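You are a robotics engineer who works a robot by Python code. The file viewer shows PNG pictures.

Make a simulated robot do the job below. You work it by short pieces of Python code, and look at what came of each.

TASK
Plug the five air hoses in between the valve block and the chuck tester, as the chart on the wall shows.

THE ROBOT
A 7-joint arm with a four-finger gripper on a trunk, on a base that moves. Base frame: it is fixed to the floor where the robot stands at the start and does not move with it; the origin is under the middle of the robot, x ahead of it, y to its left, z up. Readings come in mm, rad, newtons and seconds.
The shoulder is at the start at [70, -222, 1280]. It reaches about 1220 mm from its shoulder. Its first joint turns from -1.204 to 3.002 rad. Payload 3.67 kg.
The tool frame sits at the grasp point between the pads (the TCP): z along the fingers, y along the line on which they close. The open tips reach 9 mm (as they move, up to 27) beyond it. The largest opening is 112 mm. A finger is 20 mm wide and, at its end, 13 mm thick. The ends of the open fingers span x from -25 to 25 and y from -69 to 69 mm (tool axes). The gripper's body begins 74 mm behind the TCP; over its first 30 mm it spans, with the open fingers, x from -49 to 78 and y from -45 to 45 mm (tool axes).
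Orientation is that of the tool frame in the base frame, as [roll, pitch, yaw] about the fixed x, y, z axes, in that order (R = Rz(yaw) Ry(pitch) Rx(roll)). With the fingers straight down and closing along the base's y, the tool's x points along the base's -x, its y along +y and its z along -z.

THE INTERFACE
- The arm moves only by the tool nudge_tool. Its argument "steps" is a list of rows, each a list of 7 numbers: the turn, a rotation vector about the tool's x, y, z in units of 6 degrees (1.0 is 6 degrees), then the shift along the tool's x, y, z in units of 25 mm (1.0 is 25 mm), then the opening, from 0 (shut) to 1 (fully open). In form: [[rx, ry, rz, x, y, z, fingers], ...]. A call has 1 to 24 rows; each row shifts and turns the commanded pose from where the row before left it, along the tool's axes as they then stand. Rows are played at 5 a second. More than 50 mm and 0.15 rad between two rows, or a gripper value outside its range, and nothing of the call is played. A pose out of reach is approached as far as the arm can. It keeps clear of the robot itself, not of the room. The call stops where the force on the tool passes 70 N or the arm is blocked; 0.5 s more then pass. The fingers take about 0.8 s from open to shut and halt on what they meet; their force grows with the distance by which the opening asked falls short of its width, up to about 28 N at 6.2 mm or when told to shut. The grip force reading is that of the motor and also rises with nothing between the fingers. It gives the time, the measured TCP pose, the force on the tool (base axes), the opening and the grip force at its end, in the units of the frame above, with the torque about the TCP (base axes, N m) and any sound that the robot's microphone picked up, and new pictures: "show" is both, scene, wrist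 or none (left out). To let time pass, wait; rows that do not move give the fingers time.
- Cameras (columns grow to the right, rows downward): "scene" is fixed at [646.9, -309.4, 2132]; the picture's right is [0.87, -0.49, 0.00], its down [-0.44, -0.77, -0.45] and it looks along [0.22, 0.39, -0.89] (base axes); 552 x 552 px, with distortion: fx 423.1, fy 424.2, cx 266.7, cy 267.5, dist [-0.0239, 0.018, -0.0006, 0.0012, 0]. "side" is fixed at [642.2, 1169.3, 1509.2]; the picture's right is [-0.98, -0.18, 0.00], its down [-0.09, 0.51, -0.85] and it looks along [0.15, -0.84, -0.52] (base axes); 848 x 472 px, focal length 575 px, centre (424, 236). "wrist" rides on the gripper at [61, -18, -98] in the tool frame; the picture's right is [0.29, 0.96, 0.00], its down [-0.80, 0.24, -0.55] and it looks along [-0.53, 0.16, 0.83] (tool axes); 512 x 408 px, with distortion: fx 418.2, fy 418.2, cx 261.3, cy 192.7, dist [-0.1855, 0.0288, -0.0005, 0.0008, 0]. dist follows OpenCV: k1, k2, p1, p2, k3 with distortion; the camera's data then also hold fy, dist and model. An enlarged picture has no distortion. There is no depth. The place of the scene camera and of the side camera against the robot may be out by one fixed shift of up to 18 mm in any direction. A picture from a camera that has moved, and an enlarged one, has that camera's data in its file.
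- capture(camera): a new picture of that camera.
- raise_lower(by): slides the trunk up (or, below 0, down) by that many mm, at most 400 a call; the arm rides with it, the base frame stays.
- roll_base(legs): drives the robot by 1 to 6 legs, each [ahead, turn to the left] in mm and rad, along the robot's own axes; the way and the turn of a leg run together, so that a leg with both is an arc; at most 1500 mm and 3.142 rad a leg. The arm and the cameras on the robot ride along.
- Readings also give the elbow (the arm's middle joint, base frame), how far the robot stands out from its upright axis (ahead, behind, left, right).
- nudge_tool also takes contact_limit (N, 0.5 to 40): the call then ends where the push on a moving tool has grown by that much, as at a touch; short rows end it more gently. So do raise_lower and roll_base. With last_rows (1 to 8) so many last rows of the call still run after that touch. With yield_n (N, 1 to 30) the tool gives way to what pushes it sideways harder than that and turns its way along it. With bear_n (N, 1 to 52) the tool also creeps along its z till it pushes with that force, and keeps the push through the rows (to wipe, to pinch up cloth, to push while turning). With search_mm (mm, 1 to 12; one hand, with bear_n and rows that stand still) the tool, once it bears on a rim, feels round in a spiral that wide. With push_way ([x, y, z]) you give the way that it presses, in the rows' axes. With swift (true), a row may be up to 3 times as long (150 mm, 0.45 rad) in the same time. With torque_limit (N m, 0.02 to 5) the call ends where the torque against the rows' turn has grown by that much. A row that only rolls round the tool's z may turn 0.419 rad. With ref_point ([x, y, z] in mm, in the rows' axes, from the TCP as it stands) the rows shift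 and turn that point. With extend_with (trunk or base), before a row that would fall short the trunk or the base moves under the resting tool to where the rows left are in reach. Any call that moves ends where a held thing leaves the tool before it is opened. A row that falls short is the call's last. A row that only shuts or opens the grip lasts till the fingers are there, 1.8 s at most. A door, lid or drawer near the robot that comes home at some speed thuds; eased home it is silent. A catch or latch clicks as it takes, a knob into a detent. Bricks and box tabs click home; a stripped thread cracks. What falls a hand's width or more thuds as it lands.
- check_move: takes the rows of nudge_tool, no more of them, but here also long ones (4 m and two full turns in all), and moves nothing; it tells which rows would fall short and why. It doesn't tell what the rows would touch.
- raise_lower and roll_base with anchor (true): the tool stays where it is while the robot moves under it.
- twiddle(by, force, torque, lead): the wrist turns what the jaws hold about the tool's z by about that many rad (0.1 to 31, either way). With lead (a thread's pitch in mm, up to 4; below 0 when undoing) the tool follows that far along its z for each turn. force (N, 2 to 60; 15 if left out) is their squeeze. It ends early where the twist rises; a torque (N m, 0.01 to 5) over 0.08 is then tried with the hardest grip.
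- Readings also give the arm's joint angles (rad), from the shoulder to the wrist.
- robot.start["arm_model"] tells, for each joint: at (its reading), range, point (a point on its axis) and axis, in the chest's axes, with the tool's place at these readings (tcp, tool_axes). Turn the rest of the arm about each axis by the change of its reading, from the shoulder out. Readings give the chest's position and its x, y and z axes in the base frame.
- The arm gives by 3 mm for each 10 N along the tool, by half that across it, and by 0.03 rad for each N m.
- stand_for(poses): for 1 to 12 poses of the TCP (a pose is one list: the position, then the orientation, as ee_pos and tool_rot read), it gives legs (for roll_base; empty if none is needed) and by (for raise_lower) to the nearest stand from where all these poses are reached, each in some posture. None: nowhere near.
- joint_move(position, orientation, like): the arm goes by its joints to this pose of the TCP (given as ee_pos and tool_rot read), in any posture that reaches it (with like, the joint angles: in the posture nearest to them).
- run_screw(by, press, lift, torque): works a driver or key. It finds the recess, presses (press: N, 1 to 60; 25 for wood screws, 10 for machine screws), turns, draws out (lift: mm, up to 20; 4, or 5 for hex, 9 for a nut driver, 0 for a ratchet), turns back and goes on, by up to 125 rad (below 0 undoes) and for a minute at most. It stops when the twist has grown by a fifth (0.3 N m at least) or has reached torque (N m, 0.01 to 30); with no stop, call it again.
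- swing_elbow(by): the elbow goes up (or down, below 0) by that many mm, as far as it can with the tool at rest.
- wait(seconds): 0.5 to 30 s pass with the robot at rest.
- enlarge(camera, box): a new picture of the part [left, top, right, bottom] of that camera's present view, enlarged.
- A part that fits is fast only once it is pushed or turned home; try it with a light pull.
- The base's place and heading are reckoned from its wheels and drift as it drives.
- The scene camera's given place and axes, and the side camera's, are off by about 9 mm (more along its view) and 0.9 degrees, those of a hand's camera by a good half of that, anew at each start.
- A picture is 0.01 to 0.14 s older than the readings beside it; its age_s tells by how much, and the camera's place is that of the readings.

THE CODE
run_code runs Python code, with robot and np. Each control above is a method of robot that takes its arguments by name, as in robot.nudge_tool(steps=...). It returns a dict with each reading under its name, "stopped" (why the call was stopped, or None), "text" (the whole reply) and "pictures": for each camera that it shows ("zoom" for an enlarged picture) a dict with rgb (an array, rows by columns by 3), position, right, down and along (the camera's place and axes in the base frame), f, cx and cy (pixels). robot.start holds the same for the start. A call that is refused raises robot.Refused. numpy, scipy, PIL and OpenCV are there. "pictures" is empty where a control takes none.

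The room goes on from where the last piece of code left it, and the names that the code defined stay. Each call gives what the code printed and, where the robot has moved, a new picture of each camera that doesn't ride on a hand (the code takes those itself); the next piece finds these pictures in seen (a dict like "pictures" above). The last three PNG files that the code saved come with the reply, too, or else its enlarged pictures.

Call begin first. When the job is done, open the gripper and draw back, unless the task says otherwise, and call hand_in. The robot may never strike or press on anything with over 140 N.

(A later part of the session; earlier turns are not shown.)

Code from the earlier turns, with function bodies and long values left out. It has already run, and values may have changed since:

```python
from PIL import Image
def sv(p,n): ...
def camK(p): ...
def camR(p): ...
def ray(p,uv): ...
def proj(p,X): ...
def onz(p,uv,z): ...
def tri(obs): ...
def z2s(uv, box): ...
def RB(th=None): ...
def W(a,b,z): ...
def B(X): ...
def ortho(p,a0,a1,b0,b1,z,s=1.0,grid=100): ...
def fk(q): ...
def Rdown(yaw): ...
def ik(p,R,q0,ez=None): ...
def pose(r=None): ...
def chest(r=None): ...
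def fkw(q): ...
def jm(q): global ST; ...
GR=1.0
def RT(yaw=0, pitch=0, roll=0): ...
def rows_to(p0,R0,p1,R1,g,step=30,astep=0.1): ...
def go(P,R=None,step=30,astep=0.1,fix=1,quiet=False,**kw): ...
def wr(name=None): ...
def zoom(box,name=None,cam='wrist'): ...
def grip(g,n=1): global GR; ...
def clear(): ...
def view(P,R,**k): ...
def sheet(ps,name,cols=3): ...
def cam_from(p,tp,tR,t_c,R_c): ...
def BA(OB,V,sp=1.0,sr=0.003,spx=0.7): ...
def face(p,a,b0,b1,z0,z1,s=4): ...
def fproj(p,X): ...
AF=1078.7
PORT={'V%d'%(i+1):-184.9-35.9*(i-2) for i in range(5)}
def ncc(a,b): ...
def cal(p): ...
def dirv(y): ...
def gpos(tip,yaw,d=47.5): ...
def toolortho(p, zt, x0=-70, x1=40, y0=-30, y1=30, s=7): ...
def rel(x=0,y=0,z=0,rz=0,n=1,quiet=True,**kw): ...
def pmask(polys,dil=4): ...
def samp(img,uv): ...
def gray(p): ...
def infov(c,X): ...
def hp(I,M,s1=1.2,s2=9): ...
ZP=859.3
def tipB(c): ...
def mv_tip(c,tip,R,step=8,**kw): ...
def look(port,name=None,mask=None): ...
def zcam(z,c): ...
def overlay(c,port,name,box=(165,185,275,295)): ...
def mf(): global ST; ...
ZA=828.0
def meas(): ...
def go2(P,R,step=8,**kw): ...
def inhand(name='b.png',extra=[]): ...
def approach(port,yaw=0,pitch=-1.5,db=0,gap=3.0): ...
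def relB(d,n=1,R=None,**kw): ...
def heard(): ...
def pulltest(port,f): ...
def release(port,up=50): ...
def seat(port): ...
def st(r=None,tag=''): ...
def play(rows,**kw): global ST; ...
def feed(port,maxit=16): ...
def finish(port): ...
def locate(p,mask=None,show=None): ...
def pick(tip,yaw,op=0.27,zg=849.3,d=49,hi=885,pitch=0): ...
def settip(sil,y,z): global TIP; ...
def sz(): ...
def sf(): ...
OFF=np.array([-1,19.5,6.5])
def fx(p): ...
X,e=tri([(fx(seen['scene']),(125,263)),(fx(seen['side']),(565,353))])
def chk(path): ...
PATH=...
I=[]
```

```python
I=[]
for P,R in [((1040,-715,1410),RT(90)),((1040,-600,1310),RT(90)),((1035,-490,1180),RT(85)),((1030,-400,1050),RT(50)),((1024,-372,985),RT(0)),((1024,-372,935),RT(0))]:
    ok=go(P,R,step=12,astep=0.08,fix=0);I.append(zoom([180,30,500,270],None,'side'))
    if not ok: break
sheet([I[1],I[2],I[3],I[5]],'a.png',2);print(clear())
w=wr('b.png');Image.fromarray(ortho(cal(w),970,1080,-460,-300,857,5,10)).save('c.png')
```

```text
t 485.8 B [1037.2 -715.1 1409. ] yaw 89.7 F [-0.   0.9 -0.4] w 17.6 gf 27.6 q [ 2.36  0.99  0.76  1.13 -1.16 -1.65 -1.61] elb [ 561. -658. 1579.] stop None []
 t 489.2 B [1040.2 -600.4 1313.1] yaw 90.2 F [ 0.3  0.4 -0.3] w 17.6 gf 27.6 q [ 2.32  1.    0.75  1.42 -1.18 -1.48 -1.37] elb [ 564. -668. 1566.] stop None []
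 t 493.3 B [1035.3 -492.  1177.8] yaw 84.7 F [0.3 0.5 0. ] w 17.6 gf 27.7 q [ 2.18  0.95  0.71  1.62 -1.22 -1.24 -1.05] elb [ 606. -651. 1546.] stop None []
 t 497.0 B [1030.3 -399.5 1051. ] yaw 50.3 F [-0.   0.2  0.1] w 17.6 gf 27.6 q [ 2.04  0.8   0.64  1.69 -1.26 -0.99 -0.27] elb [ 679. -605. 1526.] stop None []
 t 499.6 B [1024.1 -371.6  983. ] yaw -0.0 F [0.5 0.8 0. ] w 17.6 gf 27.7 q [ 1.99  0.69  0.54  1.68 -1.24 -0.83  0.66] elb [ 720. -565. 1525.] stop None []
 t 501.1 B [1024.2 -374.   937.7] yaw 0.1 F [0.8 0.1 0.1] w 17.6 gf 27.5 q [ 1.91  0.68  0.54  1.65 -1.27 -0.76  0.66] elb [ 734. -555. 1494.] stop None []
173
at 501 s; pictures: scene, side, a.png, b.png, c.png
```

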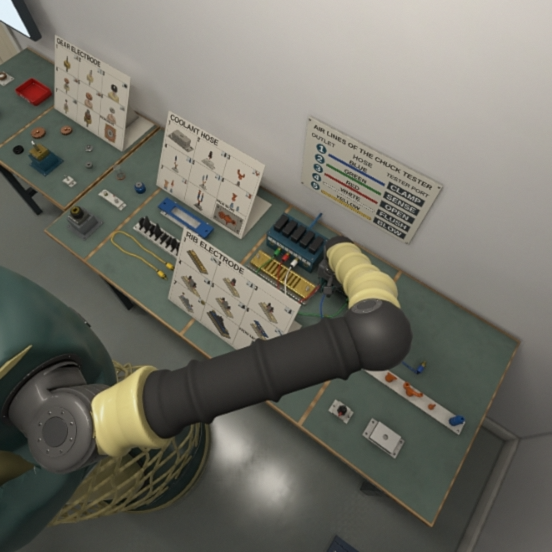

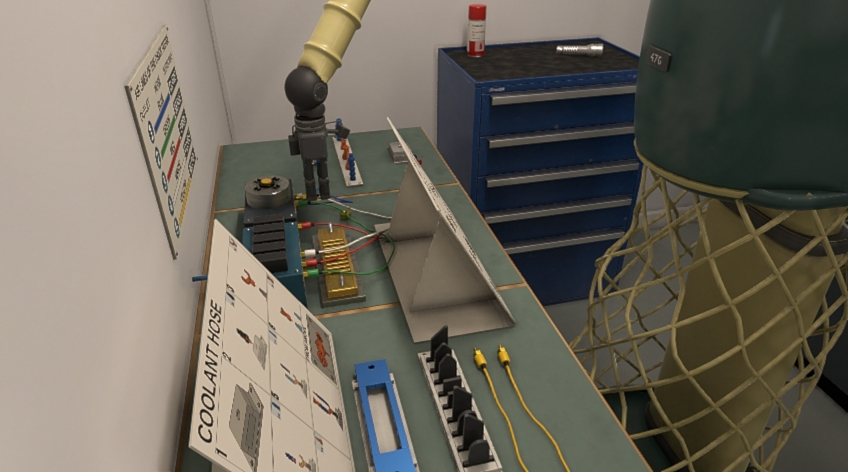

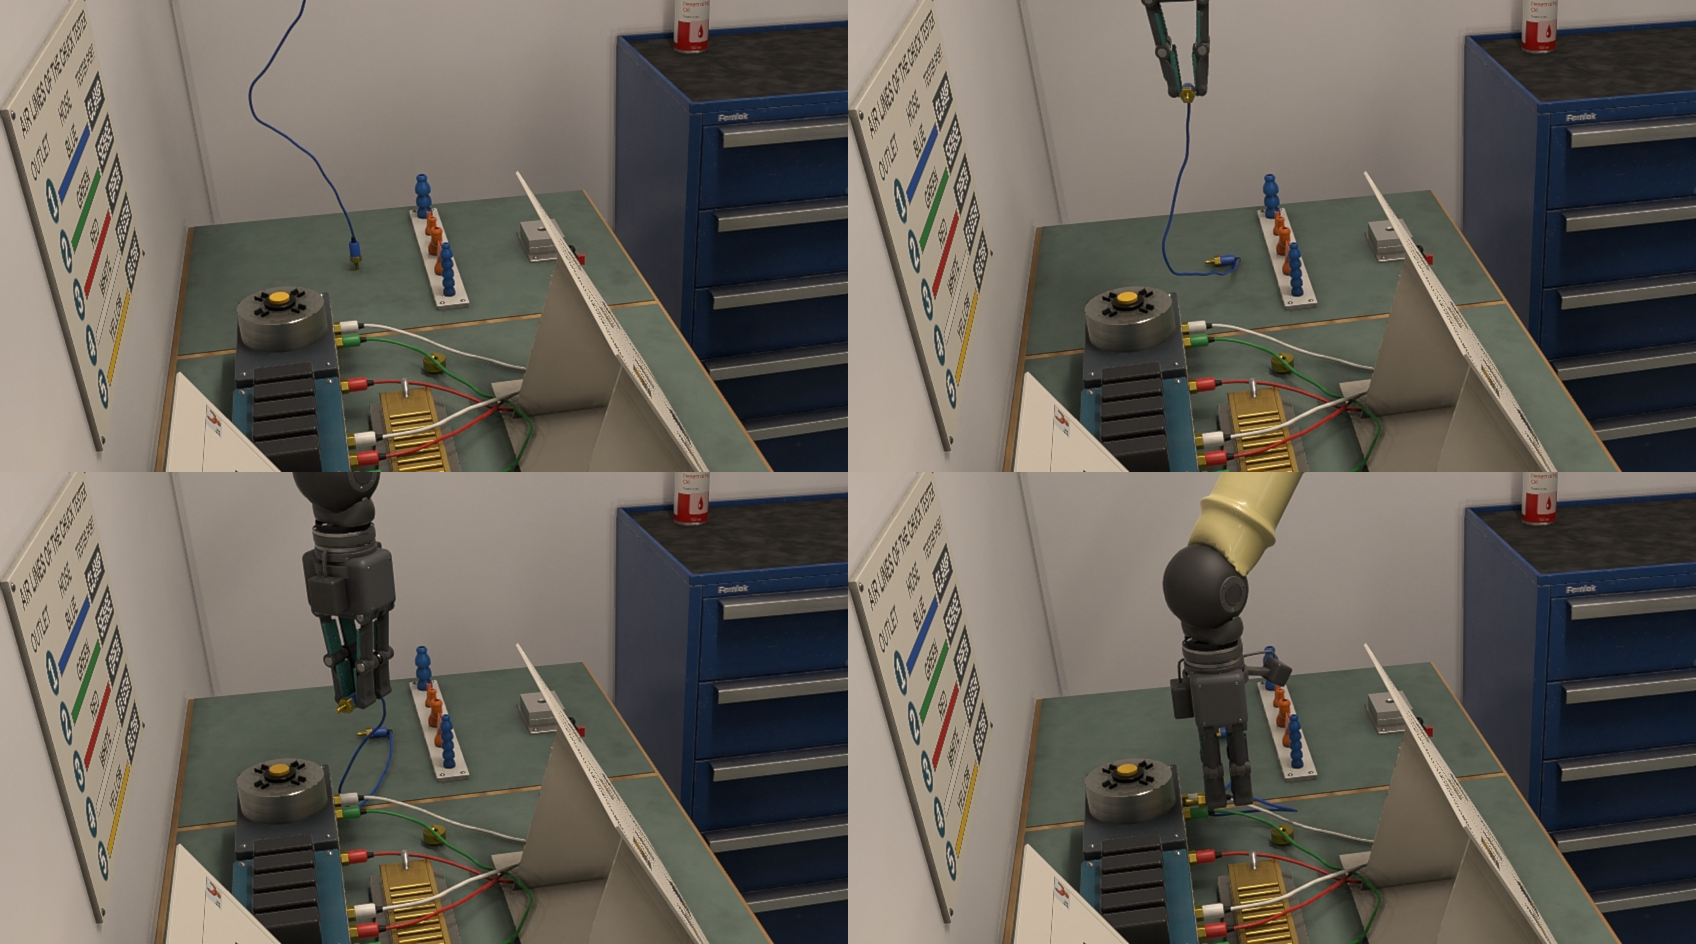

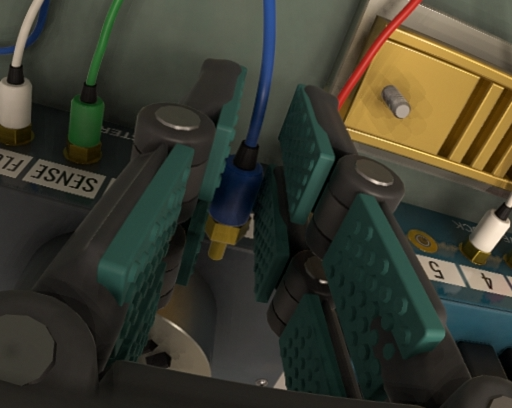

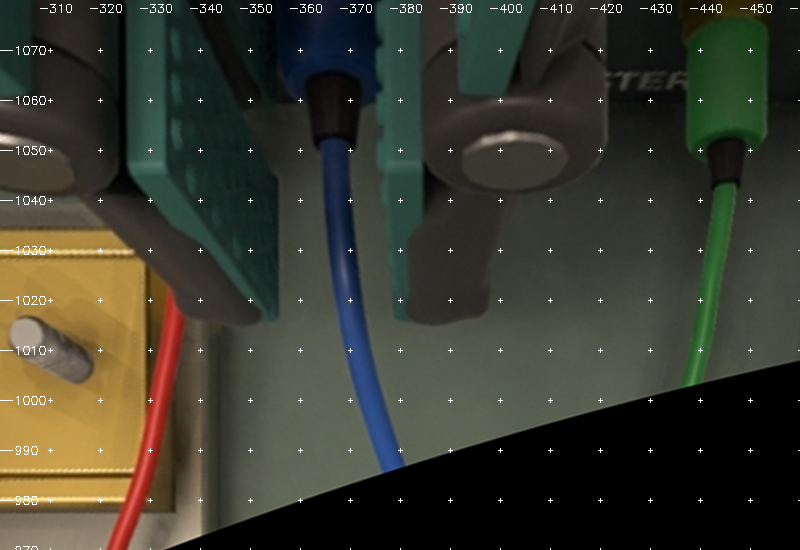

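```python
ST=robot.swing_elbow(by=-50);st()
c=approach('T2',pitch=-0.3)
e=tipB(c)-[AF,PORT['T2'],ZP]
overlay(c,'T2','b.png')
if abs(e[1])<1.2 and abs(e[2])<1.6: 
    done=finish('T2')
    if done:
        go((1020,-400,1010),RT(0),fix=0,quiet=True);grip(1.0)
        go((960,-520,1060),RT(0),fix=0)
        w1=cal(wr('c.png'))
```

```text
t 502.1 B [1023.7 -373.9  937.4] yaw 0.1 F [-0.6 -0.1 -0.4] w 17.6 gf 28.0 q [ 1.8   0.79  0.76  1.65 -1.43 -0.92  0.71] elb [ 705. -597. 1443.] stop None []
  tip-port [-5.53 -0.89 53.86] yaw 0.1 pitch 0.2 F [-0.58 -0.06 -0.4 ]
  tip-port [-4.16 -0.67 14.36] yaw -0.2 pitch -0.3 F [-0.54 -1.18 -0.1 ]
  tip-port [-2.38  1.4   0.83] yaw -0.2 pitch -0.2 F [-0.13 -0.05  0.5 ]
  tip-port [-4.18  0.3   0.47] yaw 0.1 pitch -0.6 F [ 0.53  0.2  -0.5 ]
  meanF [-0.14  0.26  0.27] tq [ 0.01  0.03 -0.02]
 t 506.7 B [1026.  -372.2  883.2] yaw 0.2 F [0.8 1.6 0.1] w 17.6 gf 27.7 q [ 1.7   0.75  0.77  1.58 -1.44 -0.86  0.69] elb [ 727. -585. 1416.] stop None []
  tip-port [-4.28  0.43  0.65] yaw 0.2 pitch -0.6 F [0.75 1.63 0.1 ]
  meanF [ 0.25 -0.11 -0.29] tq [ 0.01 -0.03  0.  ]
  tip-port [-1.54 -0.24  0.54] yaw 0.2 pitch -0.6 F [ 0.15 -0.4  -0.1 ]
  meanF [ 0.08  0.01 -0.03] tq [ 0.01 -0.   -0.01]
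  tip-port [ 1.36 -0.15  0.41] yaw 0.2 pitch -0.6 F [0.17 0.36 1.1 ]
  meanF [-2.57  0.79  1.75] tq [0.03 0.01 0.06]
  tip-port [ 3.2  -0.38  0.39] yaw 0.3 pitch -0.6 F [-3.18  0.26  1.7 ]
  meanF [-3.22  0.92 -0.22] tq [0.02 0.04 0.02]
  tip-port [ 5.3  -0.34  0.43] yaw 0.2 pitch -0.9 F [-2.76 -0.49 -0.5 ]
  meanF [-6.42 -1.84  2.12] tq [-0.04  0.04 -0.08]
  tip-port [ 7.82 -0.29  0.4 ] yaw -0.4 pitch 0.0 F [-6.68 -1.1   2.9 ]
  meanF [-6.59 -1.23  1.46] tq [-0.03  0.1  -0.08]
  tip-port [ 8.18 -0.27  0.41] yaw -0.3 pitch -0.1 F [-6.67 -1.33  1.3 ]
  meanF [-10.37   1.75   0.21] tq [0.03 0.22 0.07]
  tip-port [ 8.87 -0.31  0.4 ] yaw -0.0 pitch -0.4 F [-10.41   2.27   0.2 ]
  meanF [-12.56   1.28  -1.15] tq [0.05 0.32 0.04]
  tip-port [ 9.67 -0.31  0.39] yaw -0.1 pitch -0.7 F [-12.56   0.95  -1.  ]
   >> ['heard: snap']
  meanF [-10.12  -0.09   0.44] tq [ 0.02  0.2  -0.02]
  tip-port [13.28 -0.29  0.43] yaw -0.2 pitch -0.3 F [-9.48  1.18  0.6 ]
  meanF [-10.85  -0.93   0.81] tq [-0.03  0.25 -0.03]
  tip-port [13.71 -0.28  0.43] yaw -0.3 pitch -0.4 F [-11.47  -0.99   2.  ]
  meanF [-16.27   2.17  -0.52] tq [0.06 0.4  0.  ]
  tip-port [13.75 -0.27  0.38] yaw -0.1 pitch -0.8 F [-16.83   1.71   0.2 ]
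  meanF [-19.19   0.23   1.32] tq [ 0.04  0.39 -0.02]
  tip-port [13.75 -0.26  0.37] yaw -0.2 pitch -0.8 F [-19.22   0.83   1.2 ]
snap True depth 13.753242912511723
  tip-port [13.76 -0.26  0.37] yaw -0.2 pitch -0.8 F [-19.22   0.83   1.2 ]
  meanF [-5.27 -1.62 -0.96] tq [-0.06  0.19 -0.05]
  meanF [-2.72 -1.33 -0.83] tq [-0.05  0.16 -0.03]
  meanF [ 0.95 -1.03 -1.48] tq [-0.03  0.12 -0.07]
  meanF [ 1.11 -0.53 -1.36] tq [-0.01  0.06 -0.01]
  meanF [ 6.96 -0.7  -2.15] tq [-0.01 -0.07 -0.01]
  tip-port [13.58 -0.22  0.55] yaw -0.2 pitch 0.3 F [ 7.47 -0.03 -2.1 ]
pull 7.0 N, gave 0.18 mm
  meanF [ 1.68 -1.09 -0.57] tq [-0.01 -0.   -0.06]
held True
 t 529.7 B [1043.2 -371.8  882.9] yaw -0.2 F [-0.8  0.   0.1] w 23.1 gf 0.1 q [ 1.72  0.74  0.77  1.55 -1.42 -0.87  0.68] elb [ 727. -578. 1410.] stop None []
 t 532.2 B [1040.7 -371.8  933.6] yaw -0.2 F [-0.3  0.  -0.1] w 23.1 gf 0.0 q [ 1.8   0.77  0.77  1.61 -1.4  -0.92  0.69] elb [ 713. -587. 1440.] stop None []
 t 534.1 B [1020.4 -400.8 1010.5] yaw 0.2 F [-0.  -0.3  0.2] w 112.0 gf 0.0 q [ 1.95  0.85  0.73  1.7  -1.36 -1.    0.64] elb [ 672. -619. 1486.] stop None []
 t 535.6 B [ 957.6 -520.4 1060.7] yaw -0.2 F [ 0.6  0.3 -0.4] w 112.0 gf 0.0 q [ 2.1   1.1   0.65  1.77 -1.41 -1.11  0.5 ] elb [ 561. -694. 1490.] stop None []
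at 536 s; pictures: scene, side, b.png, a.png, c.png
```

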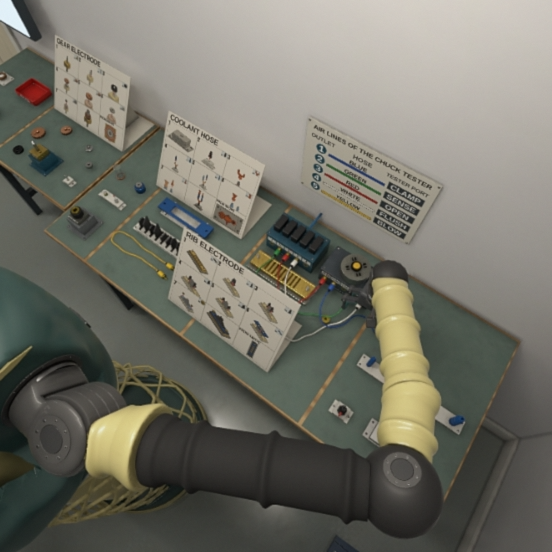

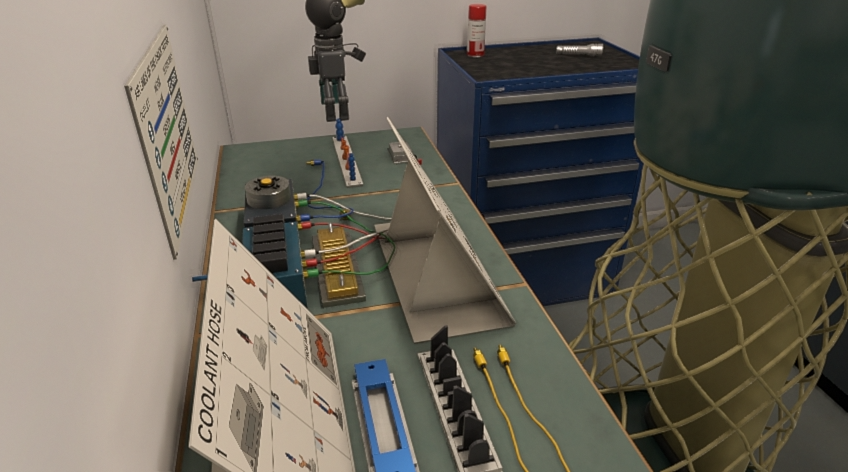

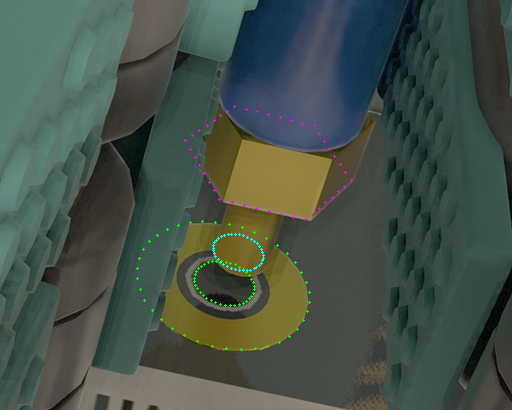

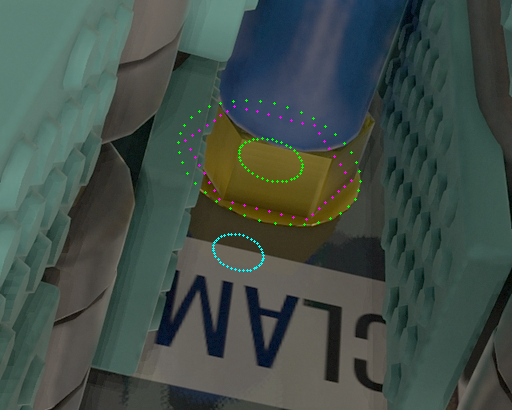

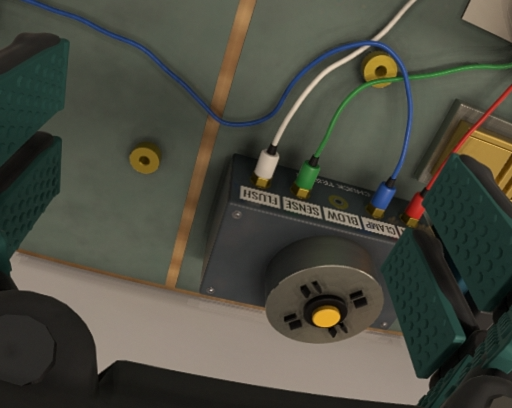

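```python
grip(0.6)
go((1000,-740,1000),RT(0),fix=0,quiet=True)
go((1005,-750,935),RT(0),step=15,fix=0)
w2=cal(wr('b.png'))
Image.fromarray(ortho(w2,960,1090,-820,-690,ZA,6,10)).save('c.png')
```

```text
t 536.2 B [ 959.7 -520.6 1059.3] yaw -0.3 F [ 0.9  0.1 -0.2] w 66.8 gf 0.1 q [ 2.1   1.1   0.65  1.77 -1.41 -1.11  0.49] elb [ 559. -691. 1490.] stop None []
 t 540.5 B [1001.  -744.8  937.3] yaw 0.2 F [-1.   0.5  0.7] w 66.8 gf 0.2 q [ 1.74  1.07  0.74  1.19 -1.21 -0.99 -0.06] elb [ 597. -684. 1415.] stop None []
at 540 s; pictures: scene, side, b.png, c.png
```

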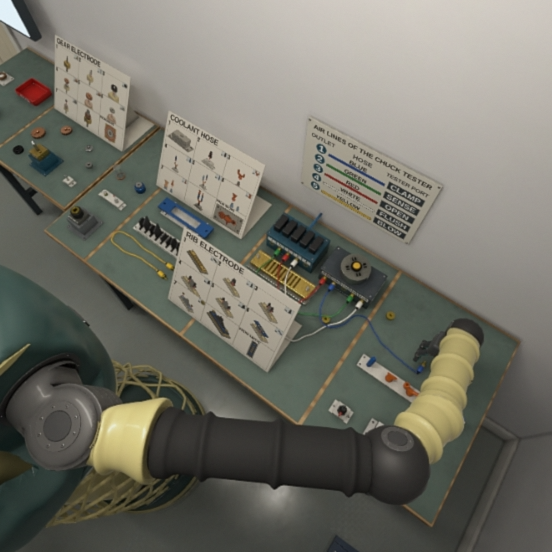

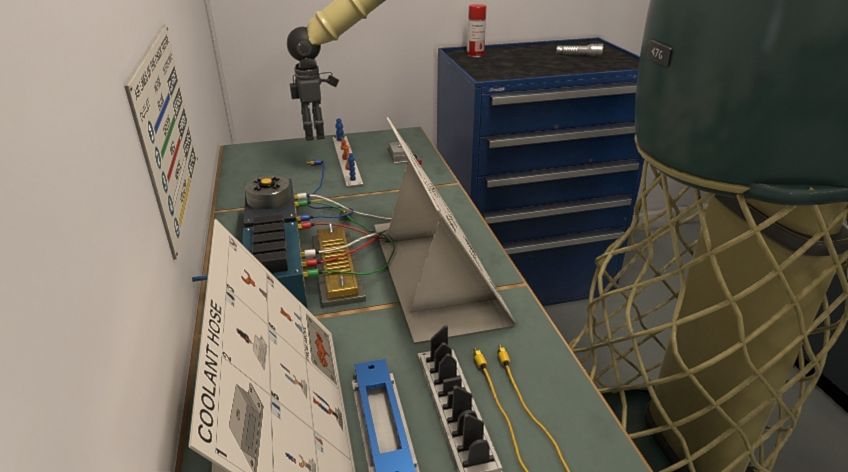

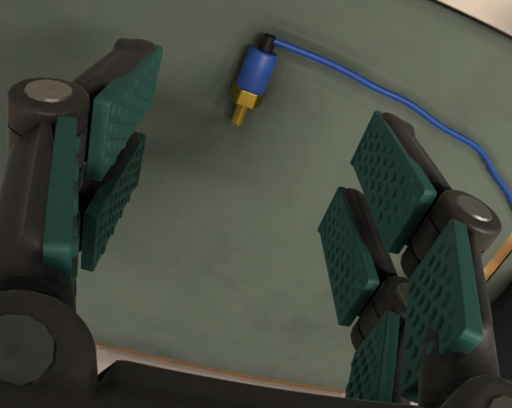

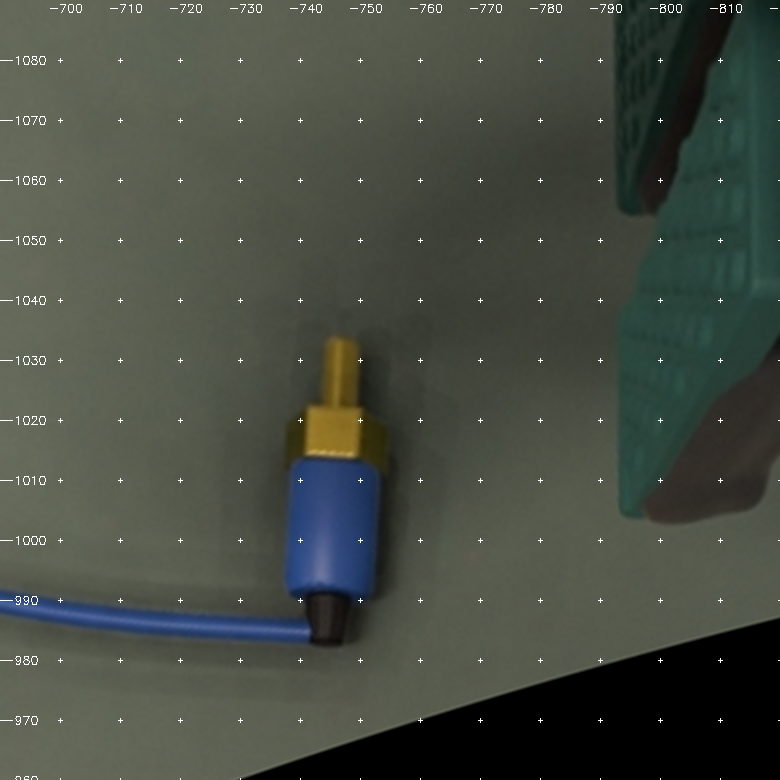

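```python
pick((1033.2,-747),-2.9,d=47.8);wr('a.png');
```

```text
t 541.8 B [1001.8 -745.9  936.7] yaw 0.2 F [-0.3  0.5  0.2] w 29.8 gf 0.1 q [ 1.74  1.07  0.74  1.19 -1.2  -0.99 -0.06] elb [ 598. -683. 1413.] stop None []
 t 545.7 B [ 986.3 -744.5  849.7] yaw -2.6 F [-0.2  0.3  0.4] w 29.8 gf 0.1 q [ 1.63  1.03  0.71  1.15 -1.14 -0.87 -0.04] elb [ 612. -676. 1367.] stop None []
 t 547.2 B [ 985.5 -744.8  848.7] yaw -2.6 F [ 1.2  0.1 -0.6] w 17.5 gf 27.5 q [ 1.63  1.03  0.71  1.15 -1.14 -0.87 -0.04] elb [ 613. -674. 1369.] stop None []
grasp z 848.95015266109 848.8789171619961 -> tip z 22.11453491154316
 t 548.3 B [ 985.1 -743.6  876. ] yaw -2.6 F [-0.6  0.2  0. ] w 17.5 gf 27.8 q [ 1.7   1.05  0.69  1.19 -1.16 -0.9  -0.02] elb [ 605. -685. 1387.] stop None []
at 548 s; pictures: scene, side, b.png, a.png
```

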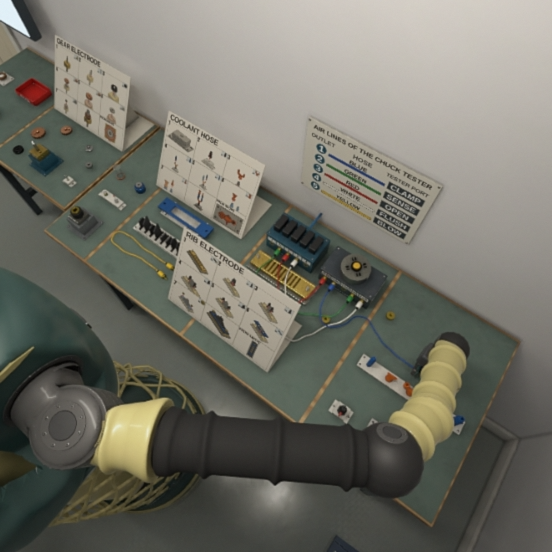

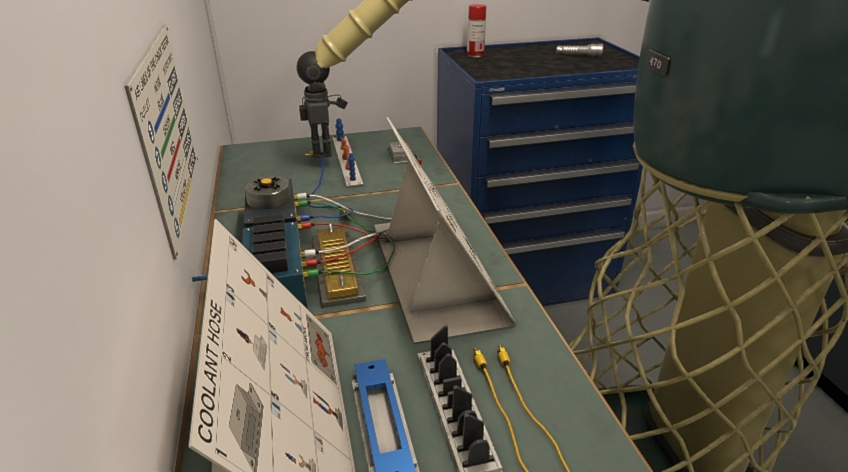

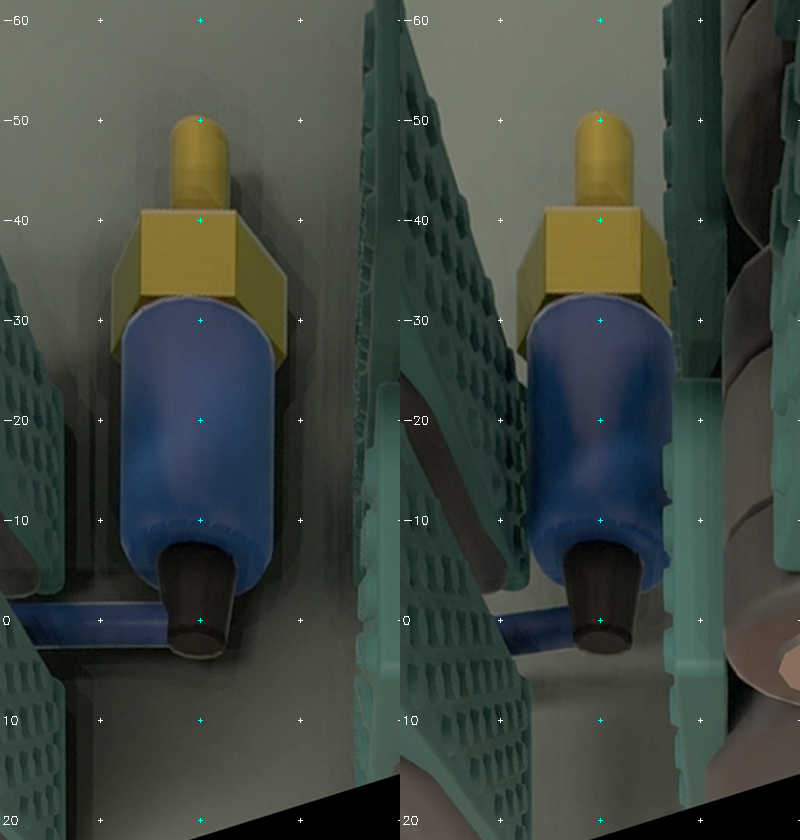

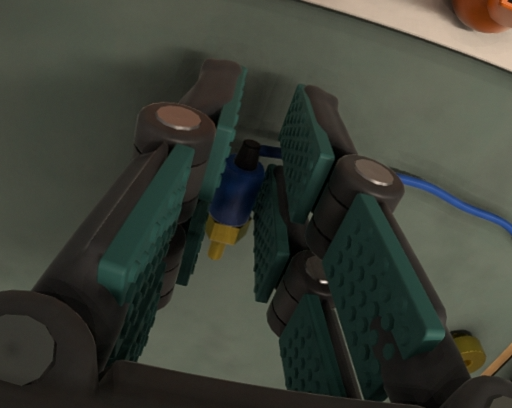

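```python
settip(-51.0,-0.4,22.4)
I=[];Wi=[]
for P,R in [((1020,-690,1030),RT(0)),((1070,-530,1200),RT(0)),((1090,-370,1240),RT(0)),((1080,-190,1130),RT(10)),((1035,-113,1010),RT(0)),((1024,-113,940),RT(0))]:
    ok=go(P,R,step=15,astep=0.08,fix=0,quiet=True);I.append(zoom([180,60,500,320],None,'side'));Wi.append(wr())
    if not ok: break
st();sheet(I[2:],'a.png',2);sheet(Wi,'b.png');print(clear())
```

```text
[-48.61  -0.4   22.4 ]
 t 566.4 B [1022.4 -114.2  940. ] yaw -0.3 F [ 0.6 -0.9 -0.5] w 17.5 gf 28.2 q [ 1.82  0.36  0.73  1.66 -1.33 -0.83  1.07] elb [ 817. -411. 1481.] stop None []
179
at 566 s; pictures: scene, side, a.png, b.png
```

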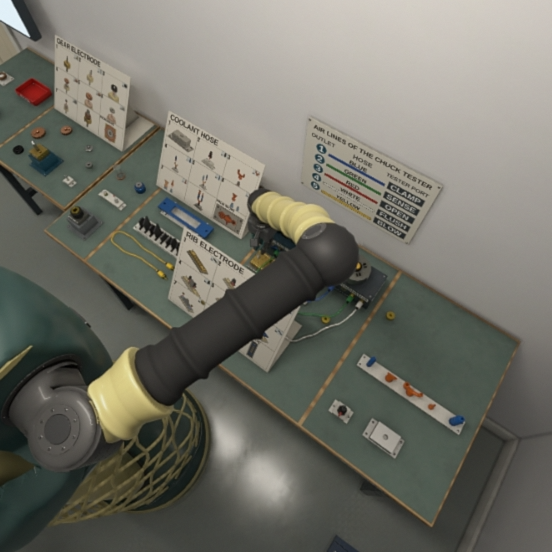

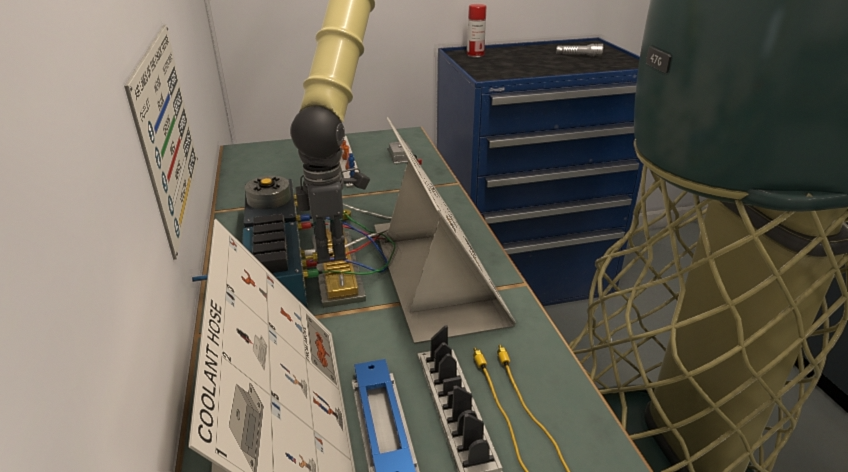

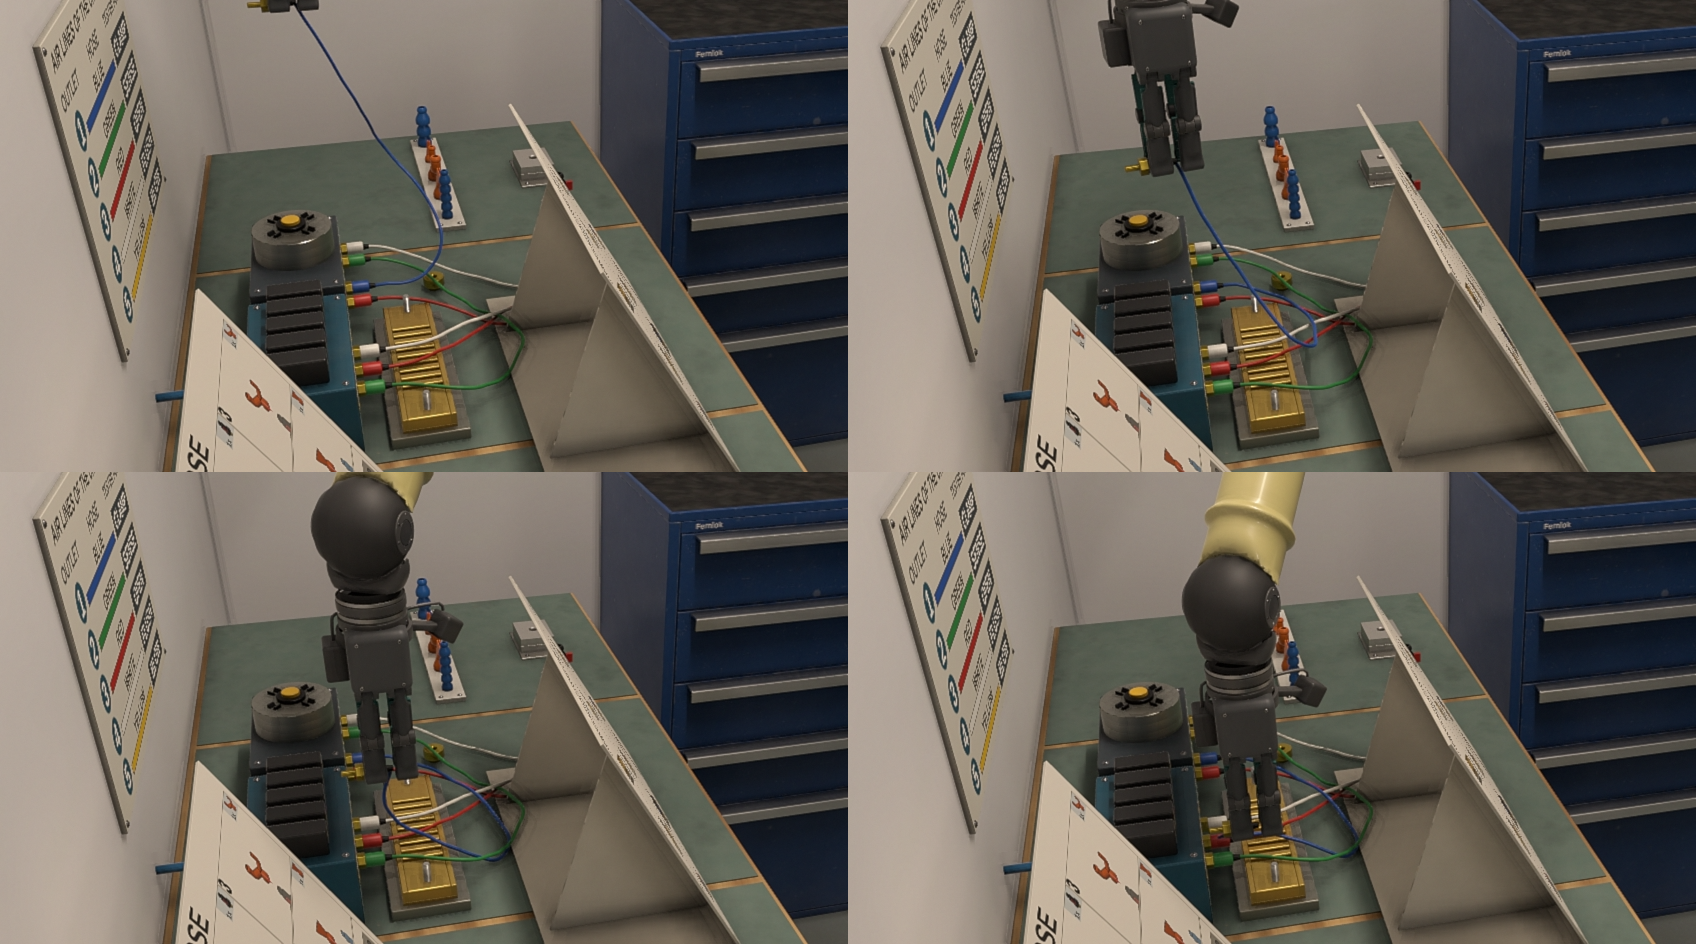

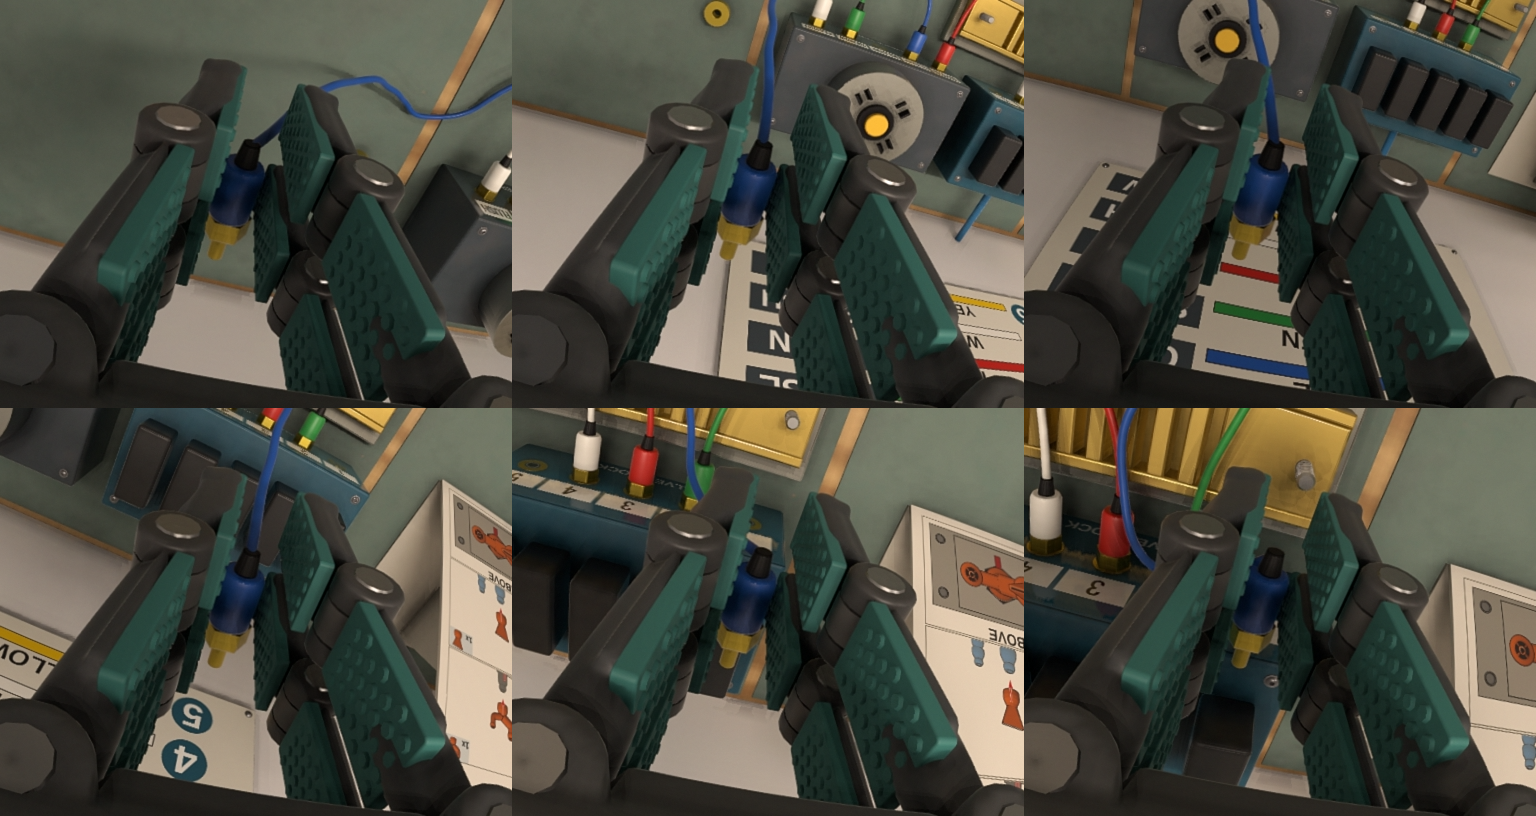

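```python
I=[];Wi=[]
for P,R in [((1015,-100,1000),RT(20)),((985,-10,990),RT(70)),((975,20,930),RT(75,10))]:
    ok=go(P,R,step=12,astep=0.08,fix=0);I.append(zoom([250,170,530,400],None,'side'));Wi.append(wr())
    if not ok: break
sheet(I[1:],'a.png',2);sheet(Wi,'b.png');print(clear())
```

```text
t 568.0 B [1018.   -96.5  997.4] yaw 19.7 F [-0.1 -0.3 -0.9] w 17.5 gf 27.6 q [ 1.88  0.38  0.79  1.71 -1.32 -0.91  0.75] elb [ 812. -422. 1512.] stop None []
 t 570.7 B [983.9  -9.7 990.2] yaw 70.3 F [ 0.3  0.9 -0.4] w 17.5 gf 28.2 q [ 1.83  0.29  0.88  1.74 -1.4  -0.93  0.04] elb [ 829. -372. 1491.] stop None []
 t 572.3 B [977.   19.7 929.6] yaw 74.9 F [ 0.2 -0.2 -1.4] w 17.5 gf 28.0 q [ 1.73  0.3   0.89  1.73 -1.49 -0.75  0.  ] elb [ 837. -380. 1438.] stop None []
126
at 572 s; pictures: scene, side, a.png, b.png
```

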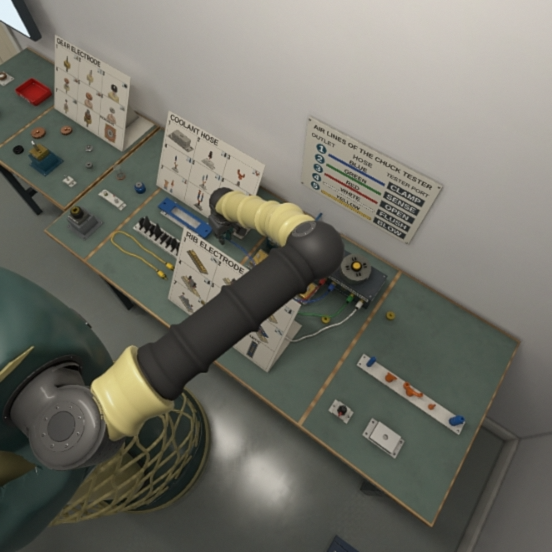

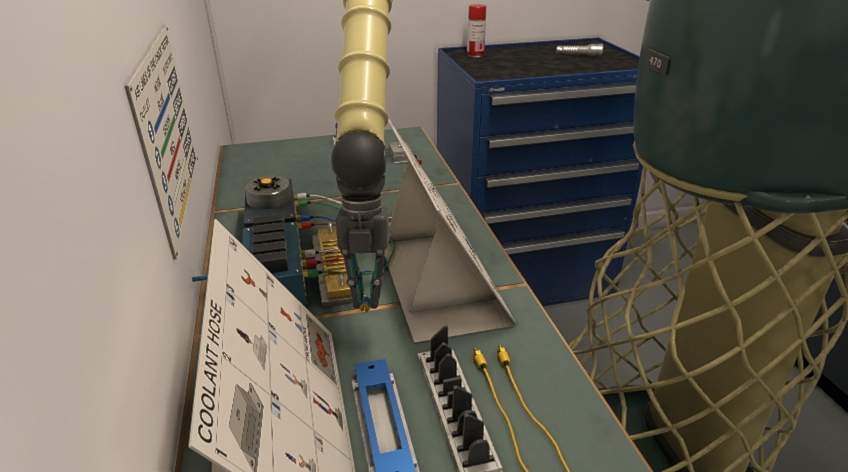

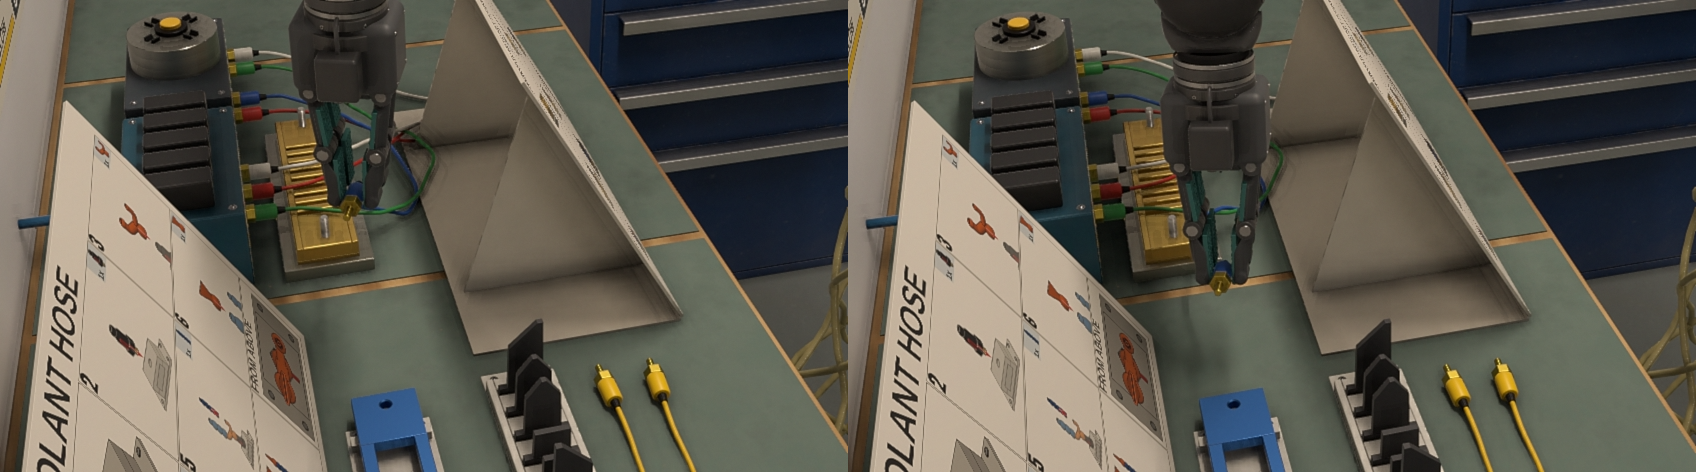

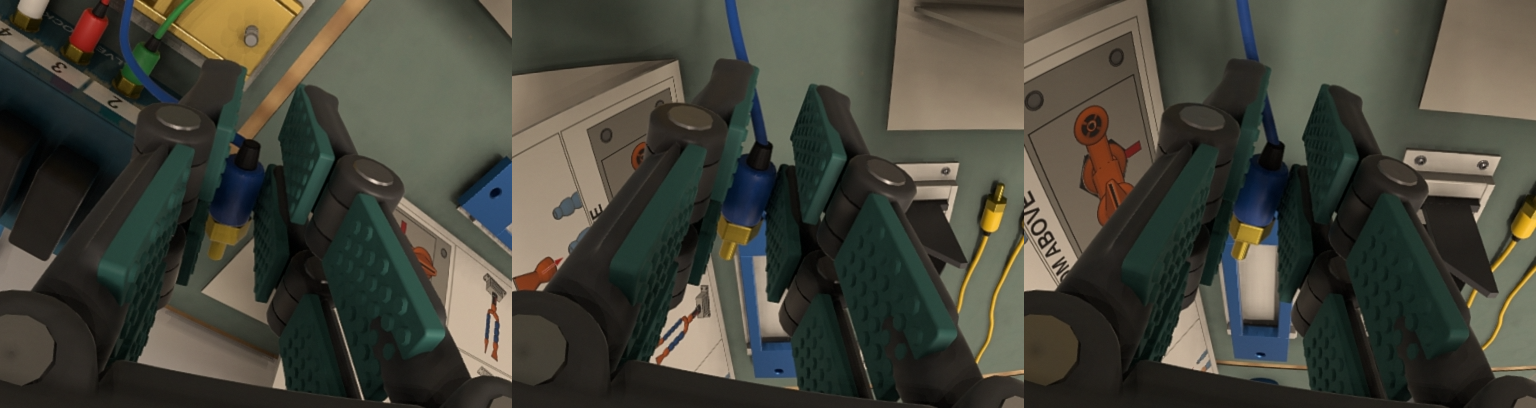

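```python
go((970,25,890),RT(97,15),step=8,astep=0.06,fix=0,contact_limit=6);print(clear())
w=wr();z=zoom((130,0,380,250))
sheet([w,z['rgb'][:408]],'a.png',2)
zoom([300,240,420,340],'b.png','side');
```

```text
t 574.4 B [969.3  25.  890.5] yaw 97.0 F [ 0.1 -0.7 -0.7] w 17.5 gf 27.4 q [ 1.62  0.35  0.93  1.69 -1.45 -0.7  -0.49] elb [ 833. -401. 1387.] stop None []
109
at 574 s; pictures: scene, side, a.png, b.png
```

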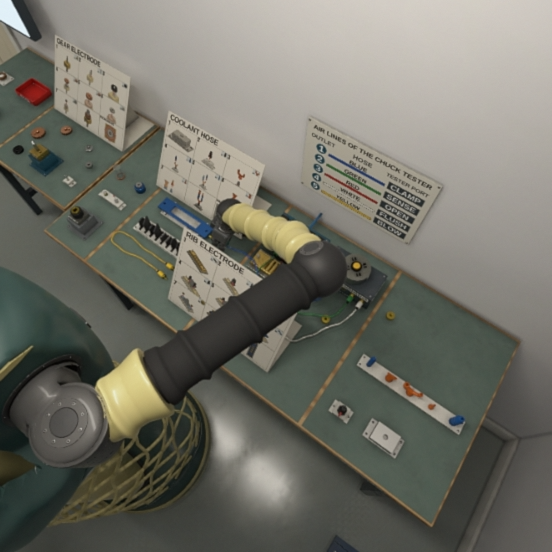

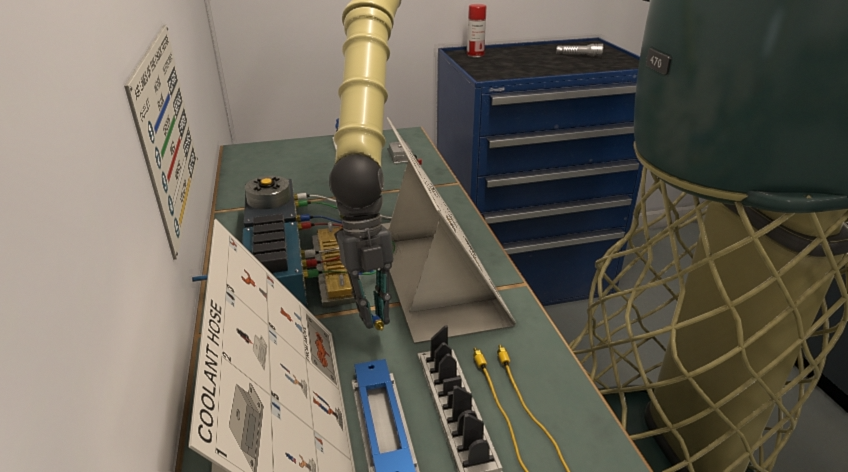

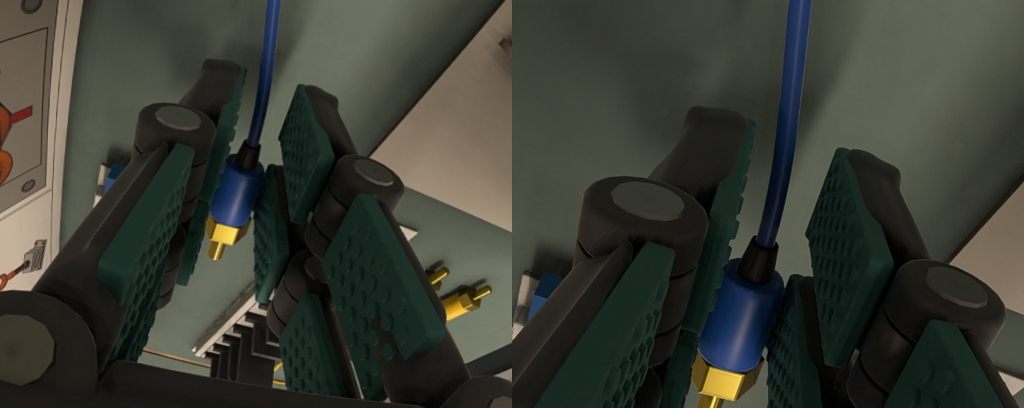

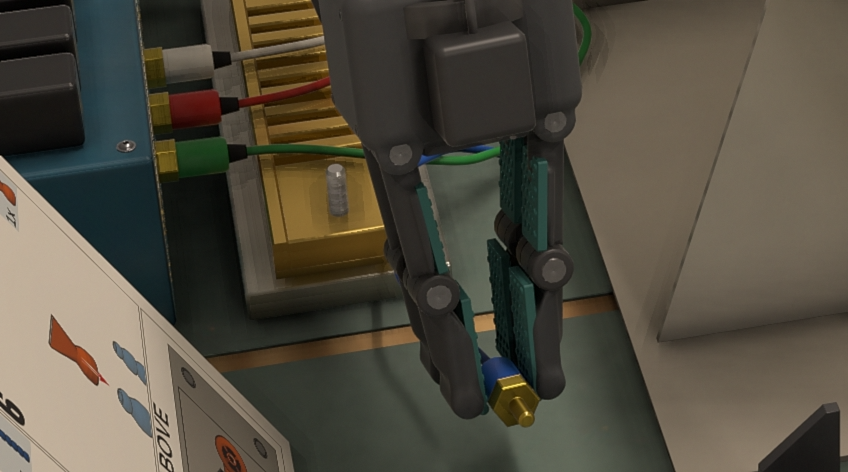

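```python
I=[];Wi=[]
for P,R in [((1000,-15,900),RT(55,12)),((1015,-60,912),RT(15,10)),((1022,-108,912),RT(-2,8))]:
    ok=go(P,R,step=8,astep=0.06,fix=0,contact_limit=6);I.append(zoom([270,190,440,330],None,'side'));Wi.append(wr());print(clear())
    if not ok: break
sheet(I[-2:],'a.png',2);sheet(Wi,'b.png')
```

```text
t 577.5 B [997.9 -15.2 900.9] yaw 55.0 F [ 0.1  0.2 -0.6] w 17.5 gf 28.1 q [ 1.7   0.34  0.83  1.72 -1.64 -0.67  0.41] elb [ 834. -395. 1426.] stop None []
112
 t 580.3 B [1016.4  -60.9  911.3] yaw 14.9 F [ 0.1  0.2 -0.5] w 17.5 gf 28.2 q [ 1.74  0.36  0.82  1.72 -1.69 -0.78  1.11] elb [ 829. -405. 1441.] stop None []
128
 t 582.6 B [1021.1 -107.6  911.6] yaw -1.7 F [-0.2 -0.2  0.2] w 17.5 gf 27.5 q [ 1.75  0.41  0.8   1.72 -1.67 -0.82  1.33] elb [ 818. -433. 1442.] stop None []
137
at 583 s; pictures: scene, side, a.png, b.png
```

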